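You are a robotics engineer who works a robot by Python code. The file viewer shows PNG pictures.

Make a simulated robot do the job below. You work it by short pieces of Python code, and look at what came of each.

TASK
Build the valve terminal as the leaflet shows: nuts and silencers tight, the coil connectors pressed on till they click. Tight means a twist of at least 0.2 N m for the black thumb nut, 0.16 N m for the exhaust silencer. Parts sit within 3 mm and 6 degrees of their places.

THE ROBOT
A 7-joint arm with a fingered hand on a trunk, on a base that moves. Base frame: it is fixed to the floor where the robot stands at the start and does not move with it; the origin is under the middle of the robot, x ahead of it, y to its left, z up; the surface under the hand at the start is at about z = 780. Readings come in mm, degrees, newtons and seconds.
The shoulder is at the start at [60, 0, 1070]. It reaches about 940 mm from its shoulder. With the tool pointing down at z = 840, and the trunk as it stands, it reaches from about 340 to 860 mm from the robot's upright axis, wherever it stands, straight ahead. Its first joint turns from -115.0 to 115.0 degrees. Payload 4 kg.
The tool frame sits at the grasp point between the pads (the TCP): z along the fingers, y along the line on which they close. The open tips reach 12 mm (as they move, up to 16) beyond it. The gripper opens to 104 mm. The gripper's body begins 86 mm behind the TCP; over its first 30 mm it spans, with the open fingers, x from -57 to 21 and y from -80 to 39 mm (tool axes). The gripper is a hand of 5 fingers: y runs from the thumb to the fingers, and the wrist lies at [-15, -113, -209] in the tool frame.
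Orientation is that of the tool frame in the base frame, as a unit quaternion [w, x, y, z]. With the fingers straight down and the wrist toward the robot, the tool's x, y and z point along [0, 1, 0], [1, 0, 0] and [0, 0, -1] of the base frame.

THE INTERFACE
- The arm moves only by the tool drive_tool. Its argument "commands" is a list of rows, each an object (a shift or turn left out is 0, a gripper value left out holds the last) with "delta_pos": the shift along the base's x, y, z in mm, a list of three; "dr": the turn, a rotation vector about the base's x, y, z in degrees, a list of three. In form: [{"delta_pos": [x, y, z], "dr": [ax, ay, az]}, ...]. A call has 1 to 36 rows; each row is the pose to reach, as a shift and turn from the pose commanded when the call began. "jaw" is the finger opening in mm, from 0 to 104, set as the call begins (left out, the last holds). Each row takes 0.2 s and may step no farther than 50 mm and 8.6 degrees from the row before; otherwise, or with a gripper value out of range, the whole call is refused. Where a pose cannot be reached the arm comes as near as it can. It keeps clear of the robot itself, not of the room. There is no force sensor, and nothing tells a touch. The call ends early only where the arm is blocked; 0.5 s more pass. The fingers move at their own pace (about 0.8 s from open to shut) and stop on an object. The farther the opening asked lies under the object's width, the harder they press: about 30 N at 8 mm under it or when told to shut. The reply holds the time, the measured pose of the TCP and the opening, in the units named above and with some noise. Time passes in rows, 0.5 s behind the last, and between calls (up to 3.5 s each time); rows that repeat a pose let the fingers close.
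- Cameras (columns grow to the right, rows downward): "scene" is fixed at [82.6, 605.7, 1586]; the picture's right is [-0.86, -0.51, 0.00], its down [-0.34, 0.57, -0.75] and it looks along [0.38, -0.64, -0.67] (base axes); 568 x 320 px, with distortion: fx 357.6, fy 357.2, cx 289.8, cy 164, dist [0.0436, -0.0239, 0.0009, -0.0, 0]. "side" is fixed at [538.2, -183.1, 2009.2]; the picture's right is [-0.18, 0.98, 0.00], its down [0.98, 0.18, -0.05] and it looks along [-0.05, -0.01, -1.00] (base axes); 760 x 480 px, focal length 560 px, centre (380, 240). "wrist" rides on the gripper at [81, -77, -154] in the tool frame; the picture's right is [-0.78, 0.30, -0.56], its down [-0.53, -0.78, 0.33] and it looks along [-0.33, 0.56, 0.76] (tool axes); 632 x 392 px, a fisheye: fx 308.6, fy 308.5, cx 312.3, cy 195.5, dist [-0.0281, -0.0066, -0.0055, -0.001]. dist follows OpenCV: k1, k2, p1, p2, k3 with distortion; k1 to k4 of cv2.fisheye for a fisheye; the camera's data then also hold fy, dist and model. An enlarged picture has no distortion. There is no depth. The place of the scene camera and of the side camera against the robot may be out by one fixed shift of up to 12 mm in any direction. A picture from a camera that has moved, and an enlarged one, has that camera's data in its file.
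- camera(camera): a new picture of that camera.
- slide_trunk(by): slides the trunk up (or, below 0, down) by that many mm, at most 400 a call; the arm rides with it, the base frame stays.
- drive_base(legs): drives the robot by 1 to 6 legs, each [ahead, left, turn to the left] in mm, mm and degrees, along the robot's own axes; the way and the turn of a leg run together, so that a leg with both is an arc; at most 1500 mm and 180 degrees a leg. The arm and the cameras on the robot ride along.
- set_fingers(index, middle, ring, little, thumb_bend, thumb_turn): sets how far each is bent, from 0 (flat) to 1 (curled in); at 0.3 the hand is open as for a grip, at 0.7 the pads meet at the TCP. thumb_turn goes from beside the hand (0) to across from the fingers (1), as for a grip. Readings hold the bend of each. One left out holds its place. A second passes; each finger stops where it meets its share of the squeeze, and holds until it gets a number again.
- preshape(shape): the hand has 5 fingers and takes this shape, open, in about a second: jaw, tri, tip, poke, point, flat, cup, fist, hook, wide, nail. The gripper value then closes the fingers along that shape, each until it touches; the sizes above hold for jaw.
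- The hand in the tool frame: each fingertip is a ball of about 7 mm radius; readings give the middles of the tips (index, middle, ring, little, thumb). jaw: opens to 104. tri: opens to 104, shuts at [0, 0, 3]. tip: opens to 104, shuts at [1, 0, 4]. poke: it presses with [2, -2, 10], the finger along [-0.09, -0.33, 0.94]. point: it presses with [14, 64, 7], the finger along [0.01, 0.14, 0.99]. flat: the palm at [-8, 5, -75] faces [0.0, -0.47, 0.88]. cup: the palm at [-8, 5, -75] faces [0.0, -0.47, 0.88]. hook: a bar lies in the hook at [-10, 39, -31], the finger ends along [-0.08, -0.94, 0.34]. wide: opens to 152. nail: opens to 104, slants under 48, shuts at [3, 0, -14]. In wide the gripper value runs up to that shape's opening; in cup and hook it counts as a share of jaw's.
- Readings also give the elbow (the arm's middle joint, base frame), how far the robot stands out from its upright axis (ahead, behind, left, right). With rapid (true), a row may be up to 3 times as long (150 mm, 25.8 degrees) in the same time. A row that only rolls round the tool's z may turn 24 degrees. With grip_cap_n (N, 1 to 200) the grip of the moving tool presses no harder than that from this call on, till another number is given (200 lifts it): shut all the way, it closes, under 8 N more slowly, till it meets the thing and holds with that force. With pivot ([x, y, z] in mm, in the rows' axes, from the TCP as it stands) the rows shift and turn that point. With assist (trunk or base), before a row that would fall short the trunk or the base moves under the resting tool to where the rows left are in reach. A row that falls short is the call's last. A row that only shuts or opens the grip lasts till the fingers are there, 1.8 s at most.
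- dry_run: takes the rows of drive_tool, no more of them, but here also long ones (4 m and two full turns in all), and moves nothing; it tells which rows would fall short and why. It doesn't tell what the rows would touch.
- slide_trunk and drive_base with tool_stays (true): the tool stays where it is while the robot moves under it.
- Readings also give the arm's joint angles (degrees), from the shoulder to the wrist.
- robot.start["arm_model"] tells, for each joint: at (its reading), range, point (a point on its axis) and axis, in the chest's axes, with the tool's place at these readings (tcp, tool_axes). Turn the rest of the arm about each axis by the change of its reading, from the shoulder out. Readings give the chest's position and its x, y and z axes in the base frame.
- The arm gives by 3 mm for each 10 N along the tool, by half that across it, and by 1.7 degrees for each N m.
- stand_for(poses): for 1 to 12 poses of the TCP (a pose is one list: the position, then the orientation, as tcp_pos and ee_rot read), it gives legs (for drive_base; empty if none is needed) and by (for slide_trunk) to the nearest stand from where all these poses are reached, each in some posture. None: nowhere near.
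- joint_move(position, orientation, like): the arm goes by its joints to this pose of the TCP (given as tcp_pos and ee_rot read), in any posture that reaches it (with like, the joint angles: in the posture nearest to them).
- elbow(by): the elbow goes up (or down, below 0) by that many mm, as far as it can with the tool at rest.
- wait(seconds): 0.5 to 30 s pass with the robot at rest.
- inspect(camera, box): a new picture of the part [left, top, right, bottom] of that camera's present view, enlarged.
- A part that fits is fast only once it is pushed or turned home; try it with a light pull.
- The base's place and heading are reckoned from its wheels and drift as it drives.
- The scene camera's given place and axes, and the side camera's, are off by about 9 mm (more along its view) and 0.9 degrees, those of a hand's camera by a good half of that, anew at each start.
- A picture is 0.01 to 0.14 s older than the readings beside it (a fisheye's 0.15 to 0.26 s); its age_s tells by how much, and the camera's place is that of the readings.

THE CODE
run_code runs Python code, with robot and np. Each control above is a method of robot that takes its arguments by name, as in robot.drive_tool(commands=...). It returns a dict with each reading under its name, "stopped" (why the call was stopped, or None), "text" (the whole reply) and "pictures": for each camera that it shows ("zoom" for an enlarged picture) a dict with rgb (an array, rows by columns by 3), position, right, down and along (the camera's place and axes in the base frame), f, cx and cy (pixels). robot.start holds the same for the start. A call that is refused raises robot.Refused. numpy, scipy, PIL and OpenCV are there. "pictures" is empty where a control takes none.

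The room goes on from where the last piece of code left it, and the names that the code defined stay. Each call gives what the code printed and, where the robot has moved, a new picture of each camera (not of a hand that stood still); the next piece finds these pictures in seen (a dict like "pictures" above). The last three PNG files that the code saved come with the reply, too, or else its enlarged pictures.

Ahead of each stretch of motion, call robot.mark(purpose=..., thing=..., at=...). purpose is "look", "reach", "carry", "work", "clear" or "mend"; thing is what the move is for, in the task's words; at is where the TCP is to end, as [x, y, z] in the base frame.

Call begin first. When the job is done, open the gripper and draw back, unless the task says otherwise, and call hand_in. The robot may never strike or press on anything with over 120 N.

Request:
begin()

```text
The code runs in /workdir/runs/start0.
time_s: 0.0
tcp_pos: [360.0, -279.4, 1062.1]
ee_rot: [0.0, 0.707, 0.707, 0.0]
gripper_width: 103.6
shape: jaw
bend: [0.3, 0.3, 0.3, 0.3, 0.3, 0.97]
fingertips: [[6.2, 57.7, 2.2], [-10.7, 60.0, 3.9], [-27.1, 59.7, -0.2], [-43.7, 56.9, -19.5], [-0.6, -59.2, 2.2]]
joint angles: [55.4, 4.9, -2.3, 109.8, 40.9, 51.3, -80.0]
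elbow: [77.0, -27.6, 1418.1]
trunk travel left (down, up): [-650.0, 340.0]
robot x, y, heading: [3.2, -2.4, -0.0]
stands out: [437.0, 276.0, 276.0, 344.0]
chest position: [0.5, 0.1, 1069.7]
chest axes: [[1.0, 0.0, -0.0005], [0.0, 1.0, 0.0001], [0.0005, -0.0001, 1.0]]
at 0 s; pictures: scene, wrist, side
```

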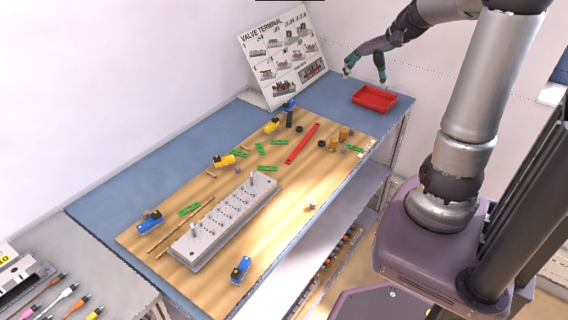

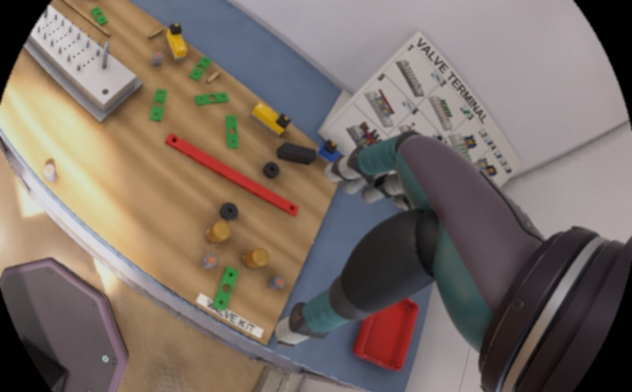

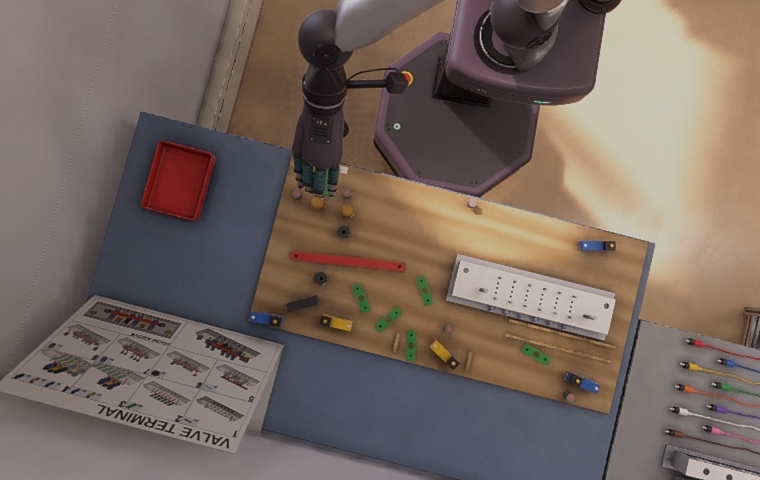

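```python
print(robot.start.keys())
print(robot.start['arm_model'])
for k,v in robot.start['pictures'].items():
    print(k,{a:b for a,b in v.items() if a!='rgb'}, v['rgb'].shape)
from PIL import Image
import cv2
def sv(name,arr,s=1):
    im=Image.fromarray(arr)
    if s!=1: im=im.resize((int(im.width*s),int(im.height*s)),Image.LANCZOS)
    im.save(name)
r=robot.inspect(camera='side',box=[0,280,290,460])
z=r['pictures']['zoom']; print({a:b for a,b in z.items() if a!='rgb'}, z['rgb'].shape)
sv('a.png',z['rgb'][::-1,::-1].copy())
r=robot.inspect(camera='scene',box=[230,0,340,115])
z=r['pictures']['zoom']; print({a:b for a,b in z.items() if a!='rgb'}, z['rgb'].shape)
sv('b.png',z['rgb'])
print(r['text'])
```

```text
dict_keys(['stopped', 'text', 'time_s', 'tcp_pos', 'ee_rot', 'gripper_width', 'shape', 'bend', 'fingertips', 'joint angles', 'elbow', 'trunk travel left (down, up)', 'robot x, y, heading', 'stands out', 'chest position', 'chest axes', 'pictures', 'arm_model'])
{'at': [55.35, 4.86, -2.31, 109.8, 40.92, 51.31, -79.96], 'range': [[-112.0, 112.0], [-18.0, 155.0], [-147.0, 147.0], [2.0, 152.0], [-164.0, 164.0], [-115.0, 115.0], [-172.0, 172.0]], 'point': [[59.5, 0.1, -99.9], [59.4, 0.1, 0.1], [64.4, -7.2, 104.8], [76.1, -24.3, 348.9], [130.4, -110.4, 302.2], [245.9, -293.3, 203.0], [288.1, -293.3, 147.1]], 'axis': [[0.0005, -0.0001, -1.0], [0.8227, 0.5685, 0.0004], [0.0476, -0.0696, 0.9964], [0.8449, 0.535, -0.003], [0.4852, -0.7687, -0.4168], [0.786, 0.1745, 0.5931], [0.6024, -0.0001, -0.7982]], 'slides': [False, False, False, False, False, False, False], 'tcp': [359.5, -278.3, -6.1], 'tool_axes': [[-0.0001, 1.0, -0.0002], [1.0, 0.0001, 0.0007], [0.0007, -0.0002, -1.0]]}
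scene {'position': array([  82.6,  605.7, 1586. ]), 'right': array([-0.8614, -0.5079,  0.    ]), 'down': array([-0.3378,  0.5728, -0.7469]), 'along': array([ 0.3794, -0.6434, -0.665 ]), 'f': 357.6, 'cx': 289.8, 'cy': 164.0, 'fy': 357.2, 'dist': array([ 0.0436, -0.0239,  0.0009, -0.    ,  0.    ]), 'model': 'radial', 'age_s': 0.125} (320, 568, 3)
wrist {'position': array([ 282.2, -196.8, 1217.8]), 'right': array([ 0.2969, -0.7759,  0.5566]), 'down': array([-0.7768, -0.5352, -0.3319]), 'along': array([ 0.5555, -0.3337, -0.7616]), 'f': 308.6, 'cx': 312.3, 'cy': 195.5, 'fy': 308.5, 'dist': array([-0.0281, -0.0066, -0.0055, -0.001 ]), 'model': 'fisheye', 'age_s': 0.183} (392, 632, 3)
side {'position': array([ 538.2, -183.1, 2009.2]), 'right': array([-0.1813,  0.9834,  0.    ]), 'down': array([ 0.982 ,  0.181 , -0.0531]), 'along': array([-0.0522, -0.0096, -0.9986]), 'f': 560.3, 'cx': 380.0, 'cy': 240.0, 'age_s': 0.113} (480, 760, 3)
{'position': array([ 538.2, -183.1, 2009.2]), 'right': array([-0.1813,  0.9834,  0.    ]), 'down': array([ 0.982 ,  0.181 , -0.0531]), 'along': array([-0.0522, -0.0096, -0.9986]), 'f': 1468.3, 'cx': 995.9, 'cy': -100.7, 'age_s': 0.113} (480, 760, 3)
{'position': array([  82.6,  605.7, 1586. ]), 'right': array([-0.8614, -0.5079,  0.    ]), 'down': array([-0.3378,  0.5728, -0.7469]), 'along': array([ 0.3794, -0.6434, -0.665 ]), 'f': 1000.7, 'cx': 297.2, 'cy': 456.1, 'age_s': 0.125} (319, 568, 3)
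2.80 times; it has an f, cx and cy of its own
at 0 s; pictures: a.png, b.png
```

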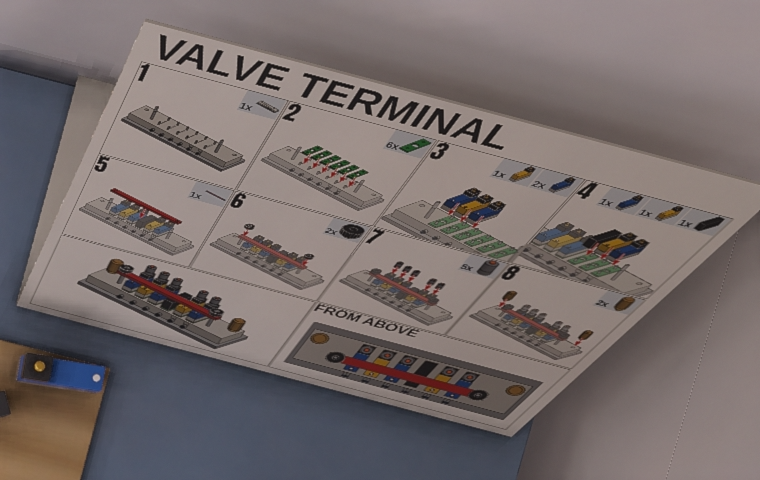

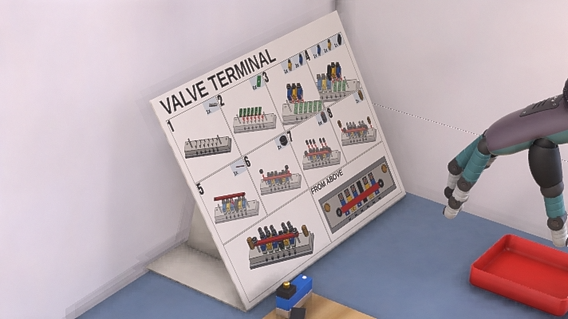

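```python
def zoom(cam,box,name=None,flip=False,s=1):
    r=robot.inspect(camera=cam,box=[float(b) for b in box]); z=r['pictures']['zoom']
    if name:
        a=z['rgb'][::-1,::-1].copy() if flip else z['rgb']
        sv(name,a,s)
    return z
zoom('side',[140,360,266,440],'a.png',True,1.6)
zoom('side',[20,335,146,415],'b.png',True,1.6)
zoom('side',[70,290,196,370],'c.png',True,1.6)
```

```text
at 0 s; pictures: a.png, b.png, c.png
```

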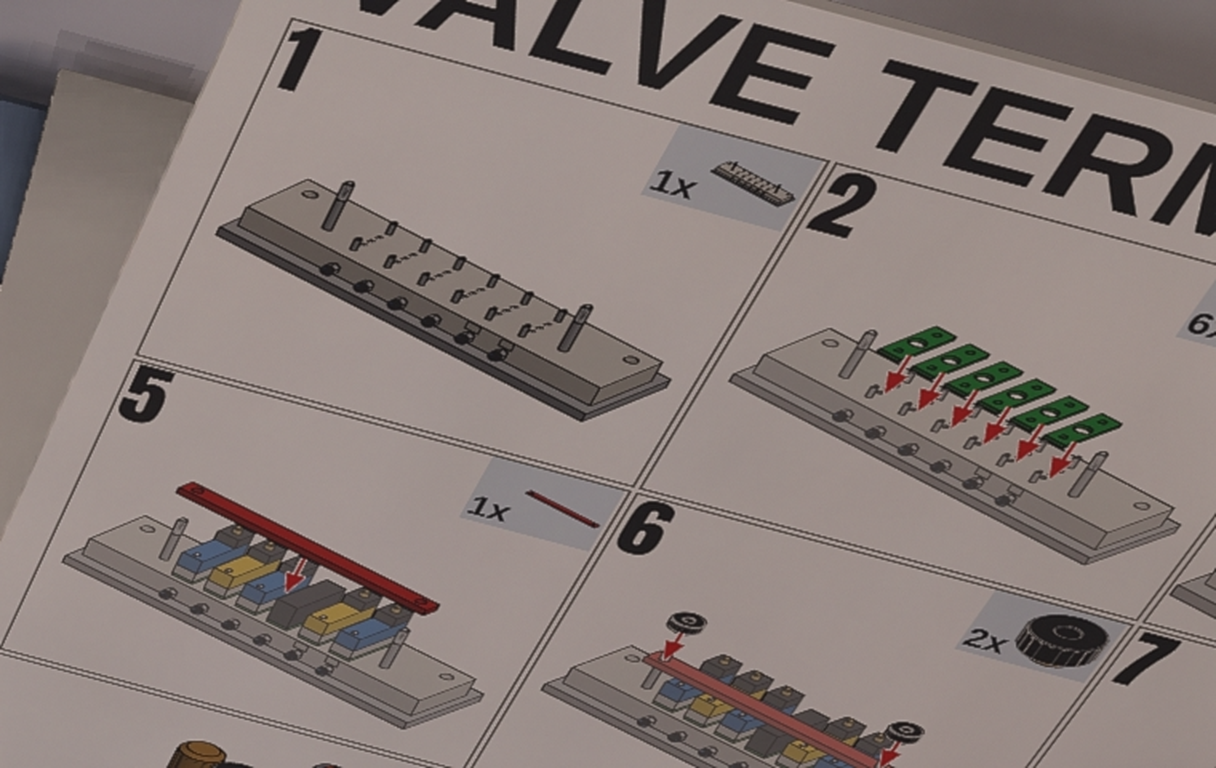

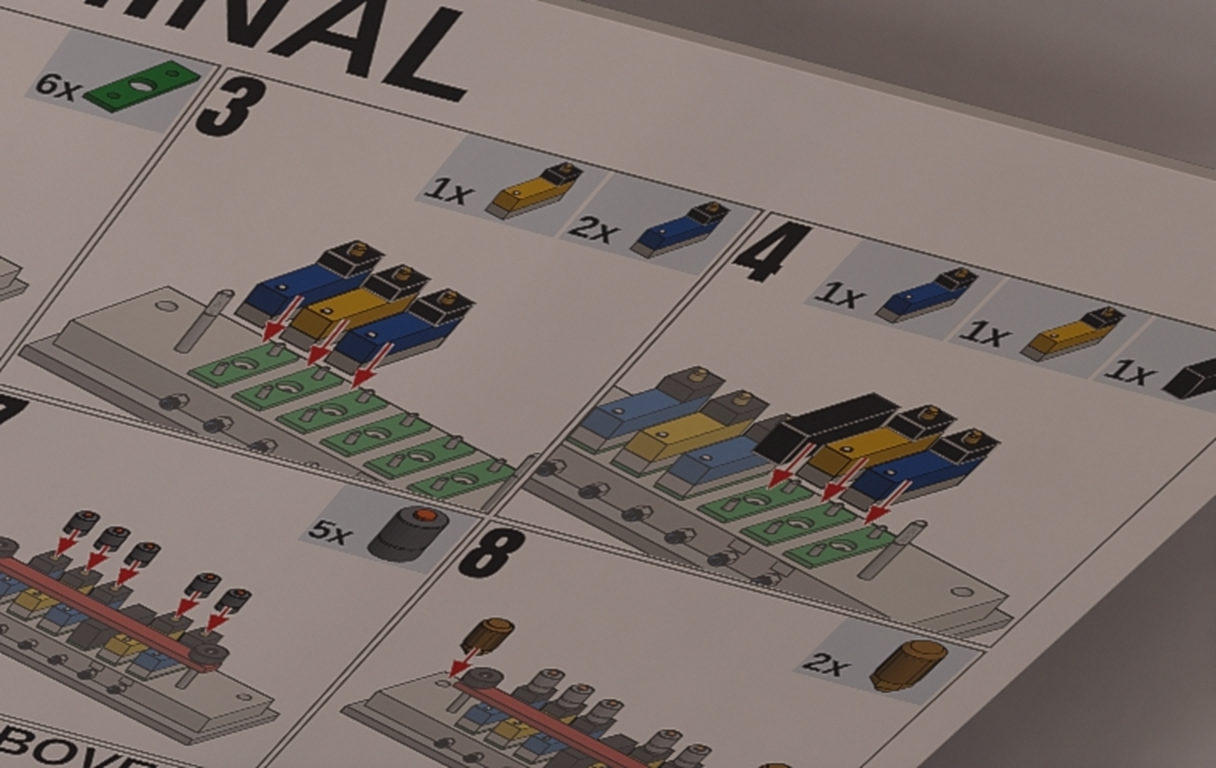

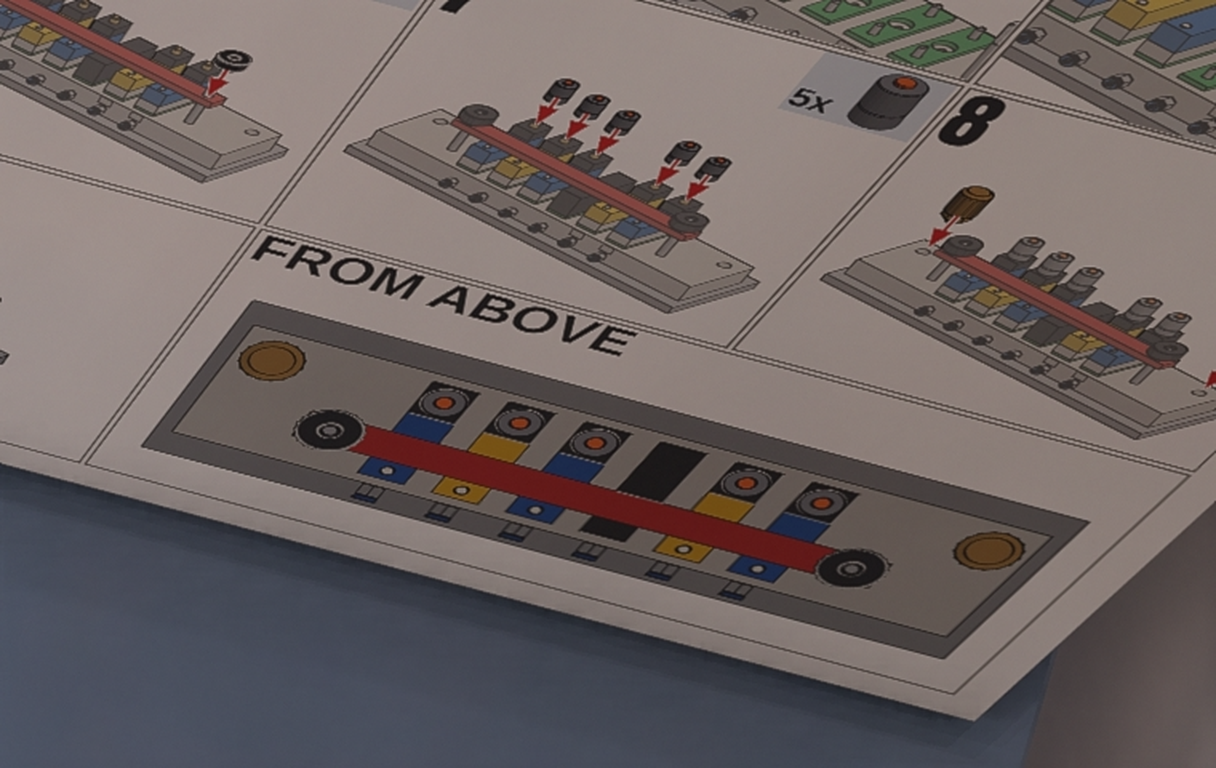

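```python
zoom('side',[435,235,635,365],'a.png',True,1.6)
zoom('side',[240,230,440,365],'b.png',True,1.6)
zoom('side',[380,290,620,420],'c.png',True,1.6)
```

```text
at 0 s; pictures: a.png, b.png, c.png
```

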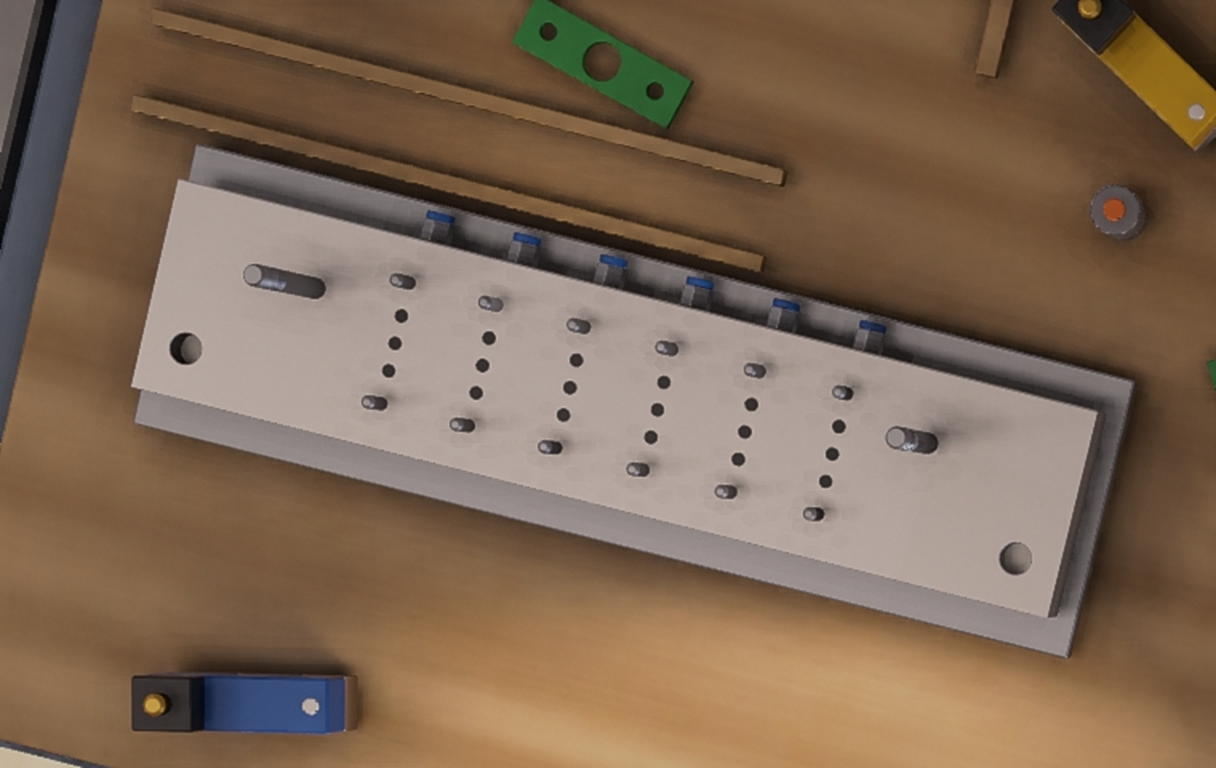

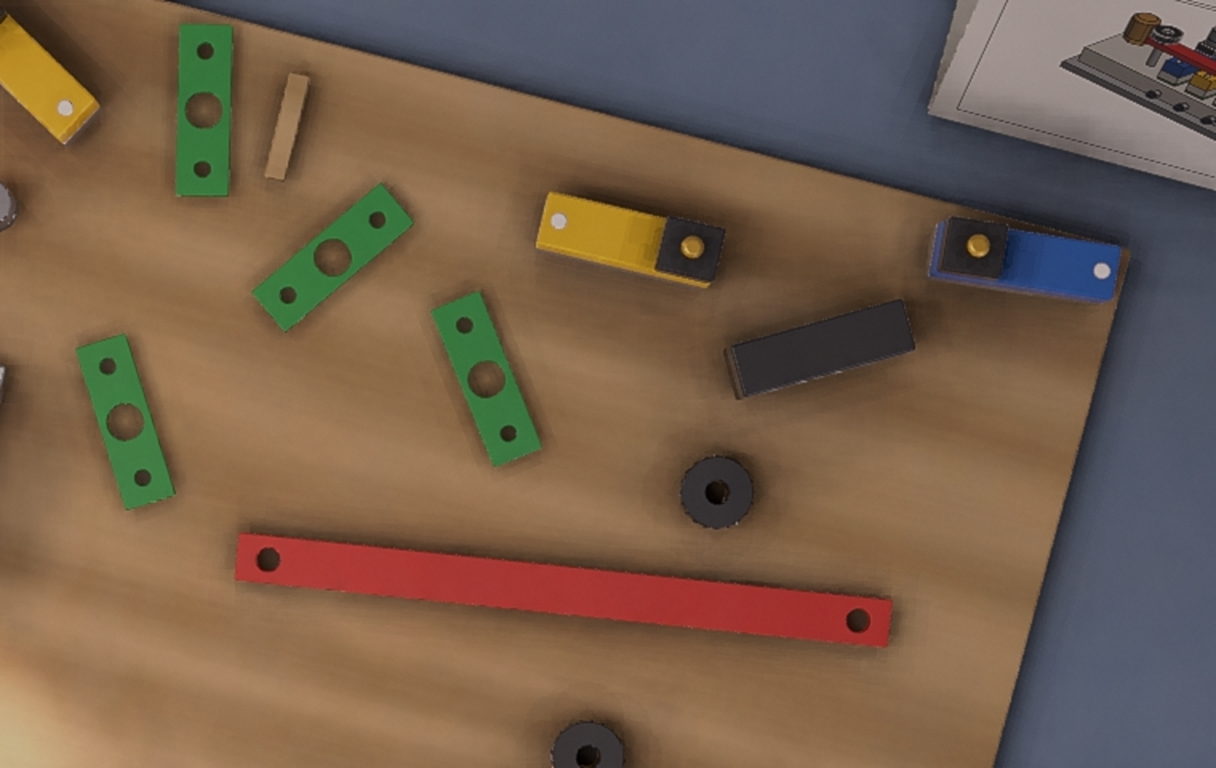

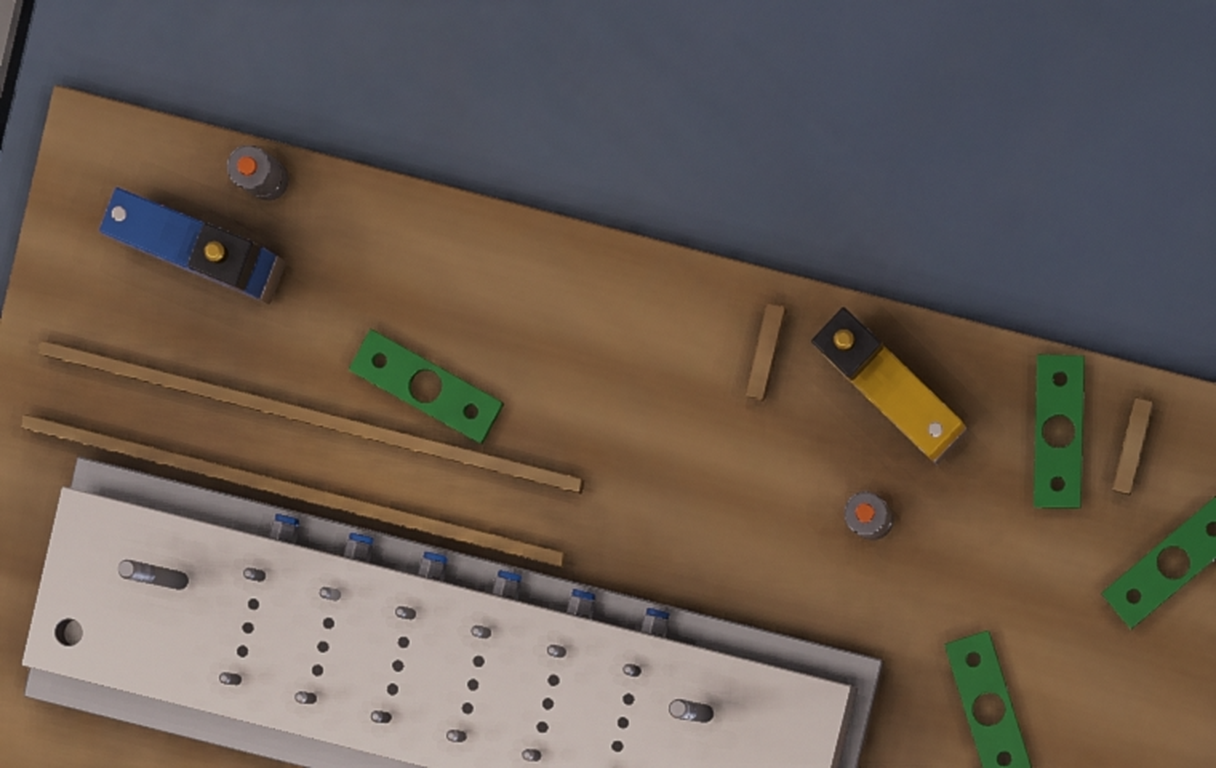

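```python
zoom('scene',[150,160,310,280],'a.png',False,2)
zoom('scene',[250,90,390,180],'b.png',False,2)
zoom('wrist',[170,180,330,340],'c.png',False,2)
```

```text
at 0 s; pictures: a.png, b.png, c.png
```

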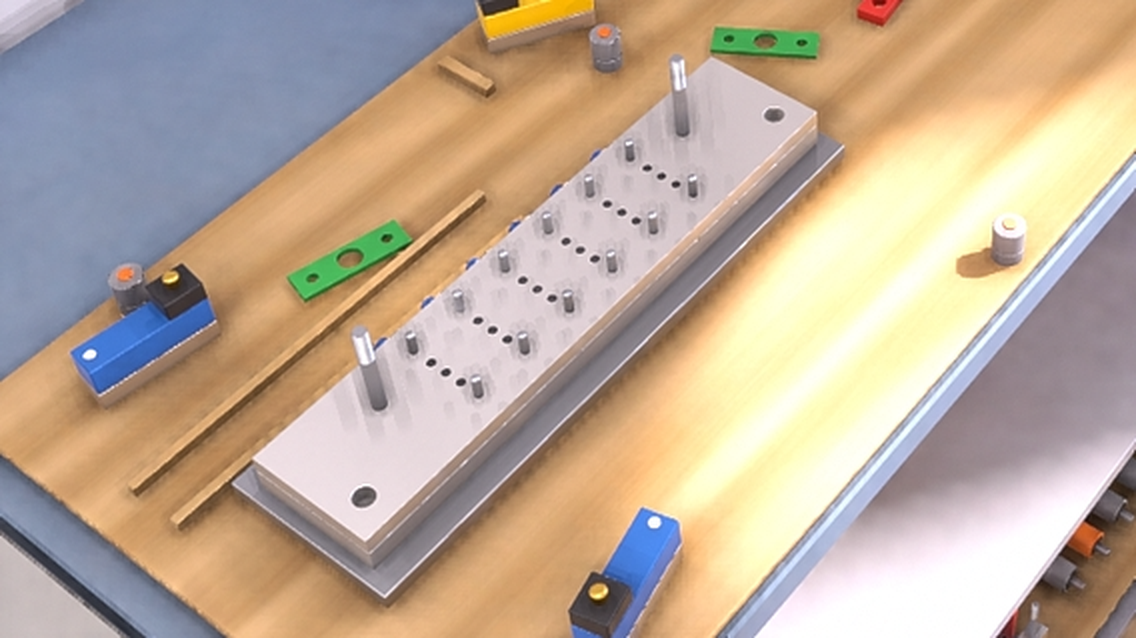

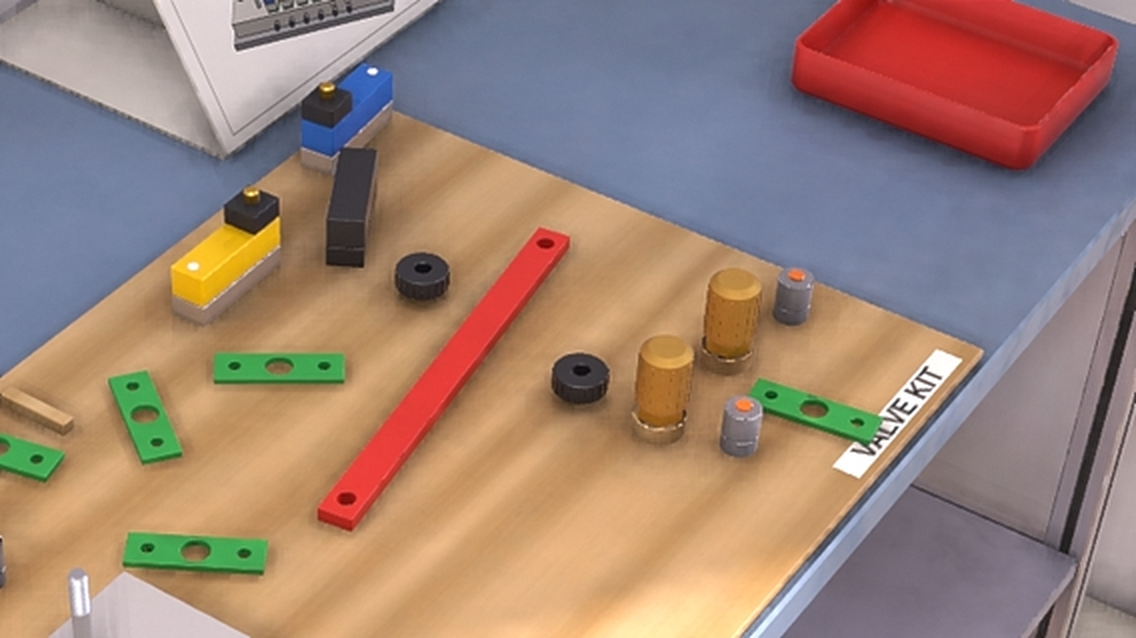

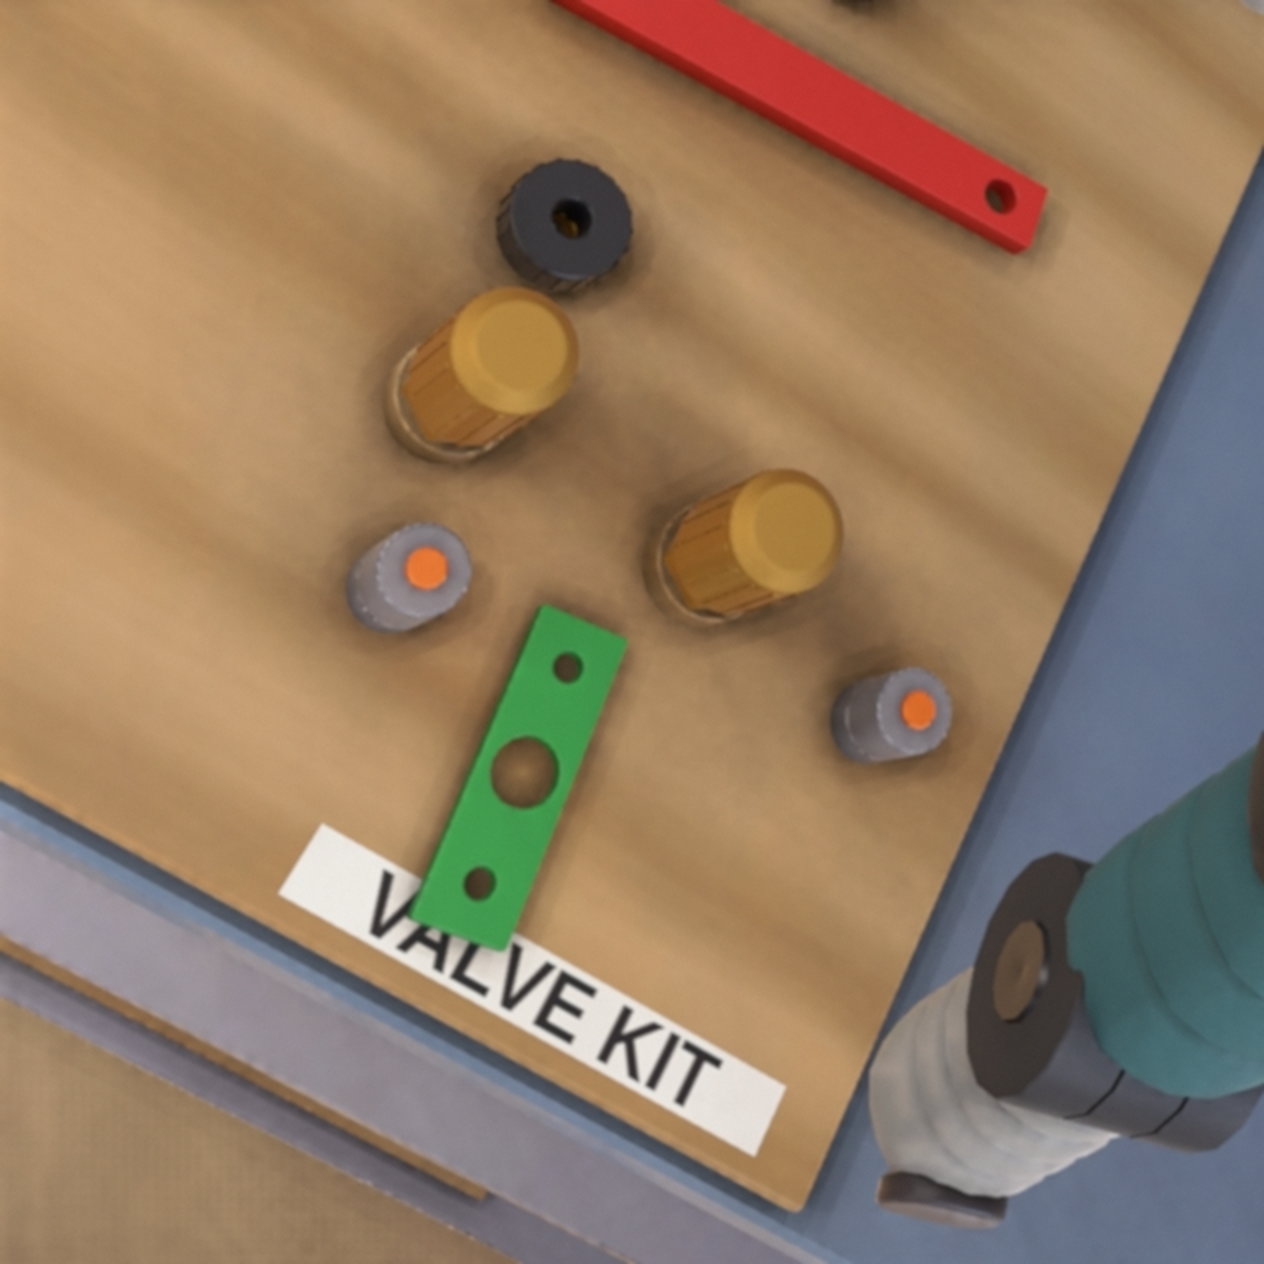

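```python
import time, os
print(os.getcwd())
print({k:v for k,v in robot.start.items() if k not in('pictures','text','arm_model')})
for i in range(4):
    t=time.time()
    r=robot.camera(camera='wrist'); print(r.keys(), time.time()-t)
    p=r['pictures']['wrist']; print(p['position'],p['along'],p['right'])
print(r['text'])
z=zoom('wrist',[170,180,330,340]); print({a:b for a,b in z.items() if a!='rgb'}, z['rgb'].shape)
z=zoom('wrist',[170,180,220,230]); print({a:b for a,b in z.items() if a!='rgb'}, z['rgb'].shape)
z=zoom('side',[450,250,500,300]); print({a:b for a,b in z.items() if a!='rgb'}, z['rgb'].shape)
print([m for m in dir(robot) if not m.startswith('_')])
```

```text
/workdir/runs/start0
{'stopped': None, 'time_s': 0.0, 'tcp_pos': [360.0, -279.4, 1062.1], 'ee_rot': [0.0, 0.707, 0.707, 0.0], 'gripper_width': 103.6, 'shape': 'jaw', 'bend': [0.3, 0.3, 0.3, 0.3, 0.3, 0.97], 'fingertips': [[6.2, 57.7, 2.2], [-10.7, 60.0, 3.9], [-27.1, 59.7, -0.2], [-43.7, 56.9, -19.5], [-0.6, -59.2, 2.2]], 'joint angles': [55.4, 4.9, -2.3, 109.8, 40.9, 51.3, -80.0], 'elbow': [77.0, -27.6, 1418.1], 'trunk travel left (down, up)': [-650.0, 340.0], 'robot x, y, heading': [3.2, -2.4, -0.0], 'stands out': [437.0, 276.0, 276.0, 344.0], 'chest position': [0.5, 0.1, 1069.7], 'chest axes': [[1.0, 0.0, -0.0005], [0.0, 1.0, 0.0001], [0.0005, -0.0001, 1.0]]}
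dict_keys(['stopped', 'text', 'taken', 'pictures']) 2.0799405574798584
[ 282.2 -196.8 1217.8] [ 0.5555 -0.3337 -0.7616] [ 0.2969 -0.7759  0.5566]
dict_keys(['stopped', 'text', 'taken', 'pictures']) 1.7420918941497803
[ 282.2 -196.8 1217.8] [ 0.5555 -0.3337 -0.7616] [ 0.2969 -0.7759  0.5566]
dict_keys(['stopped', 'text', 'taken', 'pictures']) 0.4691019058227539
[ 282.2 -196.8 1217.8] [ 0.5555 -0.3337 -0.7616] [ 0.2969 -0.7759  0.5566]
dict_keys(['stopped', 'text', 'taken', 'pictures']) 0.4548044204711914
[ 282.2 -196.8 1217.8] [ 0.5555 -0.3337 -0.7616] [ 0.2969 -0.7759  0.5566]
taken
{'position': array([ 282.2, -196.8, 1217.8]), 'right': array([ 0.2969, -0.7759,  0.5566]), 'down': array([-0.7768, -0.5352, -0.3319]), 'along': array([ 0.5555, -0.3337, -0.7616]), 'f': 1027.3, 'cx': 567.3, 'cy': 55.9, 'age_s': 0.183} (632, 632, 3)
{'position': array([ 282.2, -196.8, 1217.8]), 'right': array([ 0.2969, -0.7759,  0.5566]), 'down': array([-0.7768, -0.5352, -0.3319]), 'along': array([ 0.5555, -0.3337, -0.7616]), 'f': 2357.6, 'cx': 1273.3, 'cy': 236.3, 'age_s': 0.183} (632, 632, 3)
{'position': array([ 538.2, -183.1, 2009.2]), 'right': array([-0.1813,  0.9834,  0.    ]), 'down': array([ 0.982 ,  0.181 , -0.0531]), 'along': array([-0.0522, -0.0096, -0.9986]), 'f': 5378.6, 'cx': -532.0, 'cy': -96.0, 'age_s': 0.113} (480, 760, 3)
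['Refused', 'start']
at 0 s; pictures: 017_zoom.png, 018_zoom.png, 019_zoom.png
```

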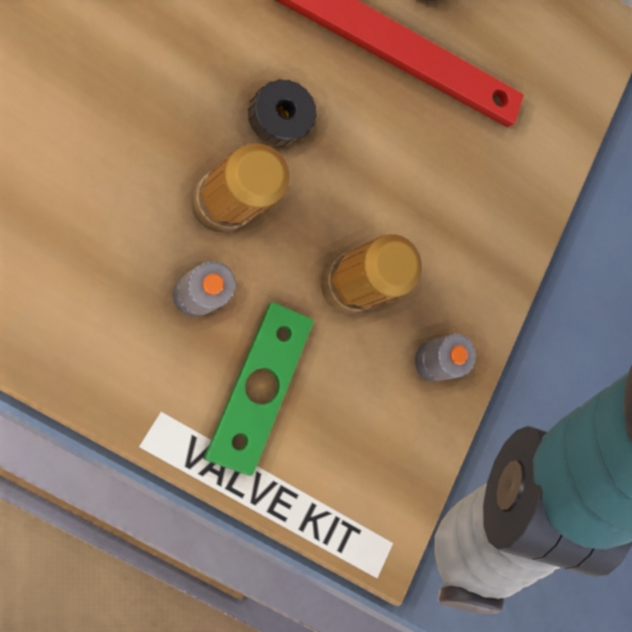

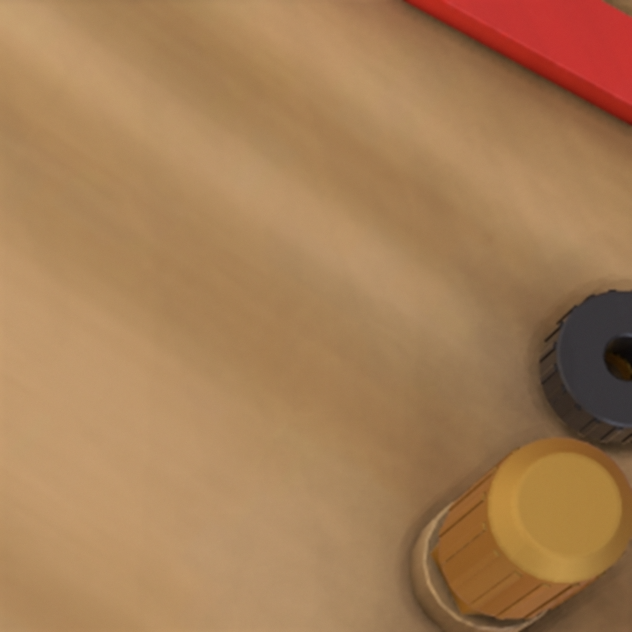

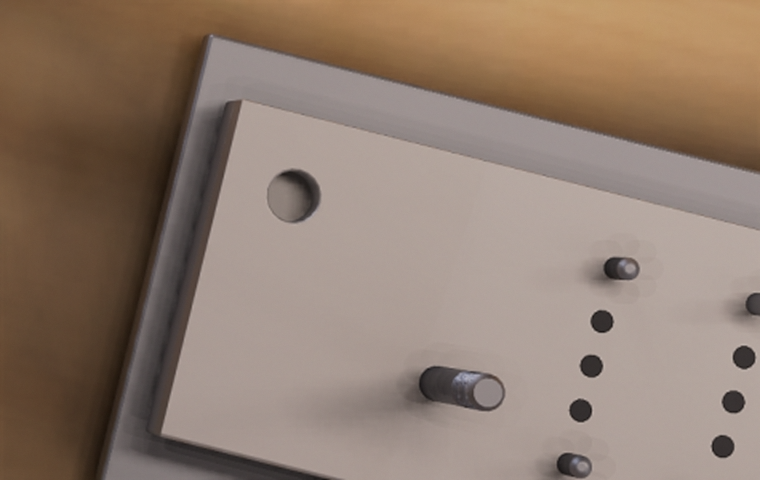

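```python
from scipy.spatial.transform import Rotation as Rot
from scipy.optimize import least_squares
from scipy import ndimage as ndi
import pickle
CAL={'side':np.zeros(6),'scene':np.zeros(6),'wrist':np.zeros(6)}
def nomR(p):
    R=np.stack([p['right'],p['down'],p['along']],1)
    u,_,vt=np.linalg.svd(R); return u@vt
def pose(p,cal=None):
    c=(CAL if cal is None else cal)[p['cam']]
    R=nomR(p); return np.array(p['position'])+R@c[:3], R@Rot.from_rotvec(np.radians(c[3:6])).as_matrix()
def proj(p,X,cal=None):
    C,R=pose(p,cal); q=(np.asarray(X,float)-C)@R
    x=q[...,0]/q[...,2]; y=q[...,1]/q[...,2]
    m=p.get('model')
    if m=='fisheye':
        r=np.hypot(q[...,0],q[...,1])+1e-12; th=np.arctan2(r,q[...,2]); k=p['dist']
        td=th*(1+k[0]*th**2+k[1]*th**4+k[2]*th**6+k[3]*th**8); x=q[...,0]/r*td; y=q[...,1]/r*td
    elif m=='radial':
        k=p['dist']; r2=x*x+y*y; s=1+k[0]*r2+k[1]*r2*r2+k[4]*r2**3
        x,y=x*s+2*k[2]*x*y+k[3]*(r2+2*x*x), y*s+k[2]*(r2+2*y*y)+2*k[3]*x*y
    return np.stack([p['f']*x+p['cx'],p.get('fy',p['f'])*y+p['cy']],-1)
def ray(p,uv,cal=None):
    C,R=pose(p,cal); uv=np.asarray(uv,float)
    assert p.get('model') is None
    d=np.stack([(uv[...,0]-p['cx'])/p['f'],(uv[...,1]-p['cy'])/p['f'],np.ones(uv.shape[:-1])],-1)@R.T
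    return C,d/np.linalg.norm(d,axis=-1,keepdims=True)
def onz(p,uv,z,cal=None):
    C,d=ray(p,uv,cal); t=(z-C[2])/d[...,2]; return C+d*t[...,None] if d.ndim>1 else C+d*t
def zoom(cam,box,name=None,flip=False,s=1):
    r=robot.inspect(camera=cam,box=[float(b) for b in box]); z=dict(r['pictures']['zoom']); z['cam']=cam
    if name:
        a=z['rgb'][::-1,::-1].copy() if flip else z['rgb']
        sv(name,a,s)
    return z
def ortho(tiles,x0,x1,y0,y1,z,res=0.25,cal=None):
    # rows = x, columns = y
    xs=np.arange(x0,x1,res); ys=np.arange(y0,y1,res)
    X=np.stack(list(np.meshgrid(xs,ys,indexing='ij'))+[np.full((len(xs),len(ys)),float(z))],-1)
    out=np.zeros(X.shape,np.uint8); best=np.zeros(X.shape[:2])
    for p in tiles:
        uv=(proj(p,X,cal)-0.5).astype(np.float32); h,w=p['rgb'].shape[:2]
        m=np.minimum(np.minimum(uv[...,0],w-1-uv[...,0]),np.minimum(uv[...,1],h-1-uv[...,1]))
        im=cv2.remap(p['rgb'],uv[...,0],uv[...,1],cv2.INTER_CUBIC)
        k=m>best; out[k]=im[k]; best[k]=m[k]
    return out
T0={'side':[],'scene':[],'wrist':[]}
for x in range(240,620,105):
    for y in range(150,400,62): T0['side'].append(zoom('side',[x,y,x+126,y+80]))
for x in range(110,360,75):
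    for y in range(90,290,42): T0['scene'].append(zoom('scene',[x,y,x+95,y+53]))
for x in range(10,300,80):
    for y in range(0,300,80): T0['wrist'].append(zoom('wrist',[x,y,x+100,y+100]))
pickle.dump(T0,open('T0.pkl','wb'))
for k,n in zip(['side','scene','wrist'],'abc'):
    sv(n+'.png',ortho(T0[k],280,800,-440,440,783,0.6))
```

```text
at 0 s; pictures: a.png, b.png, c.png
```

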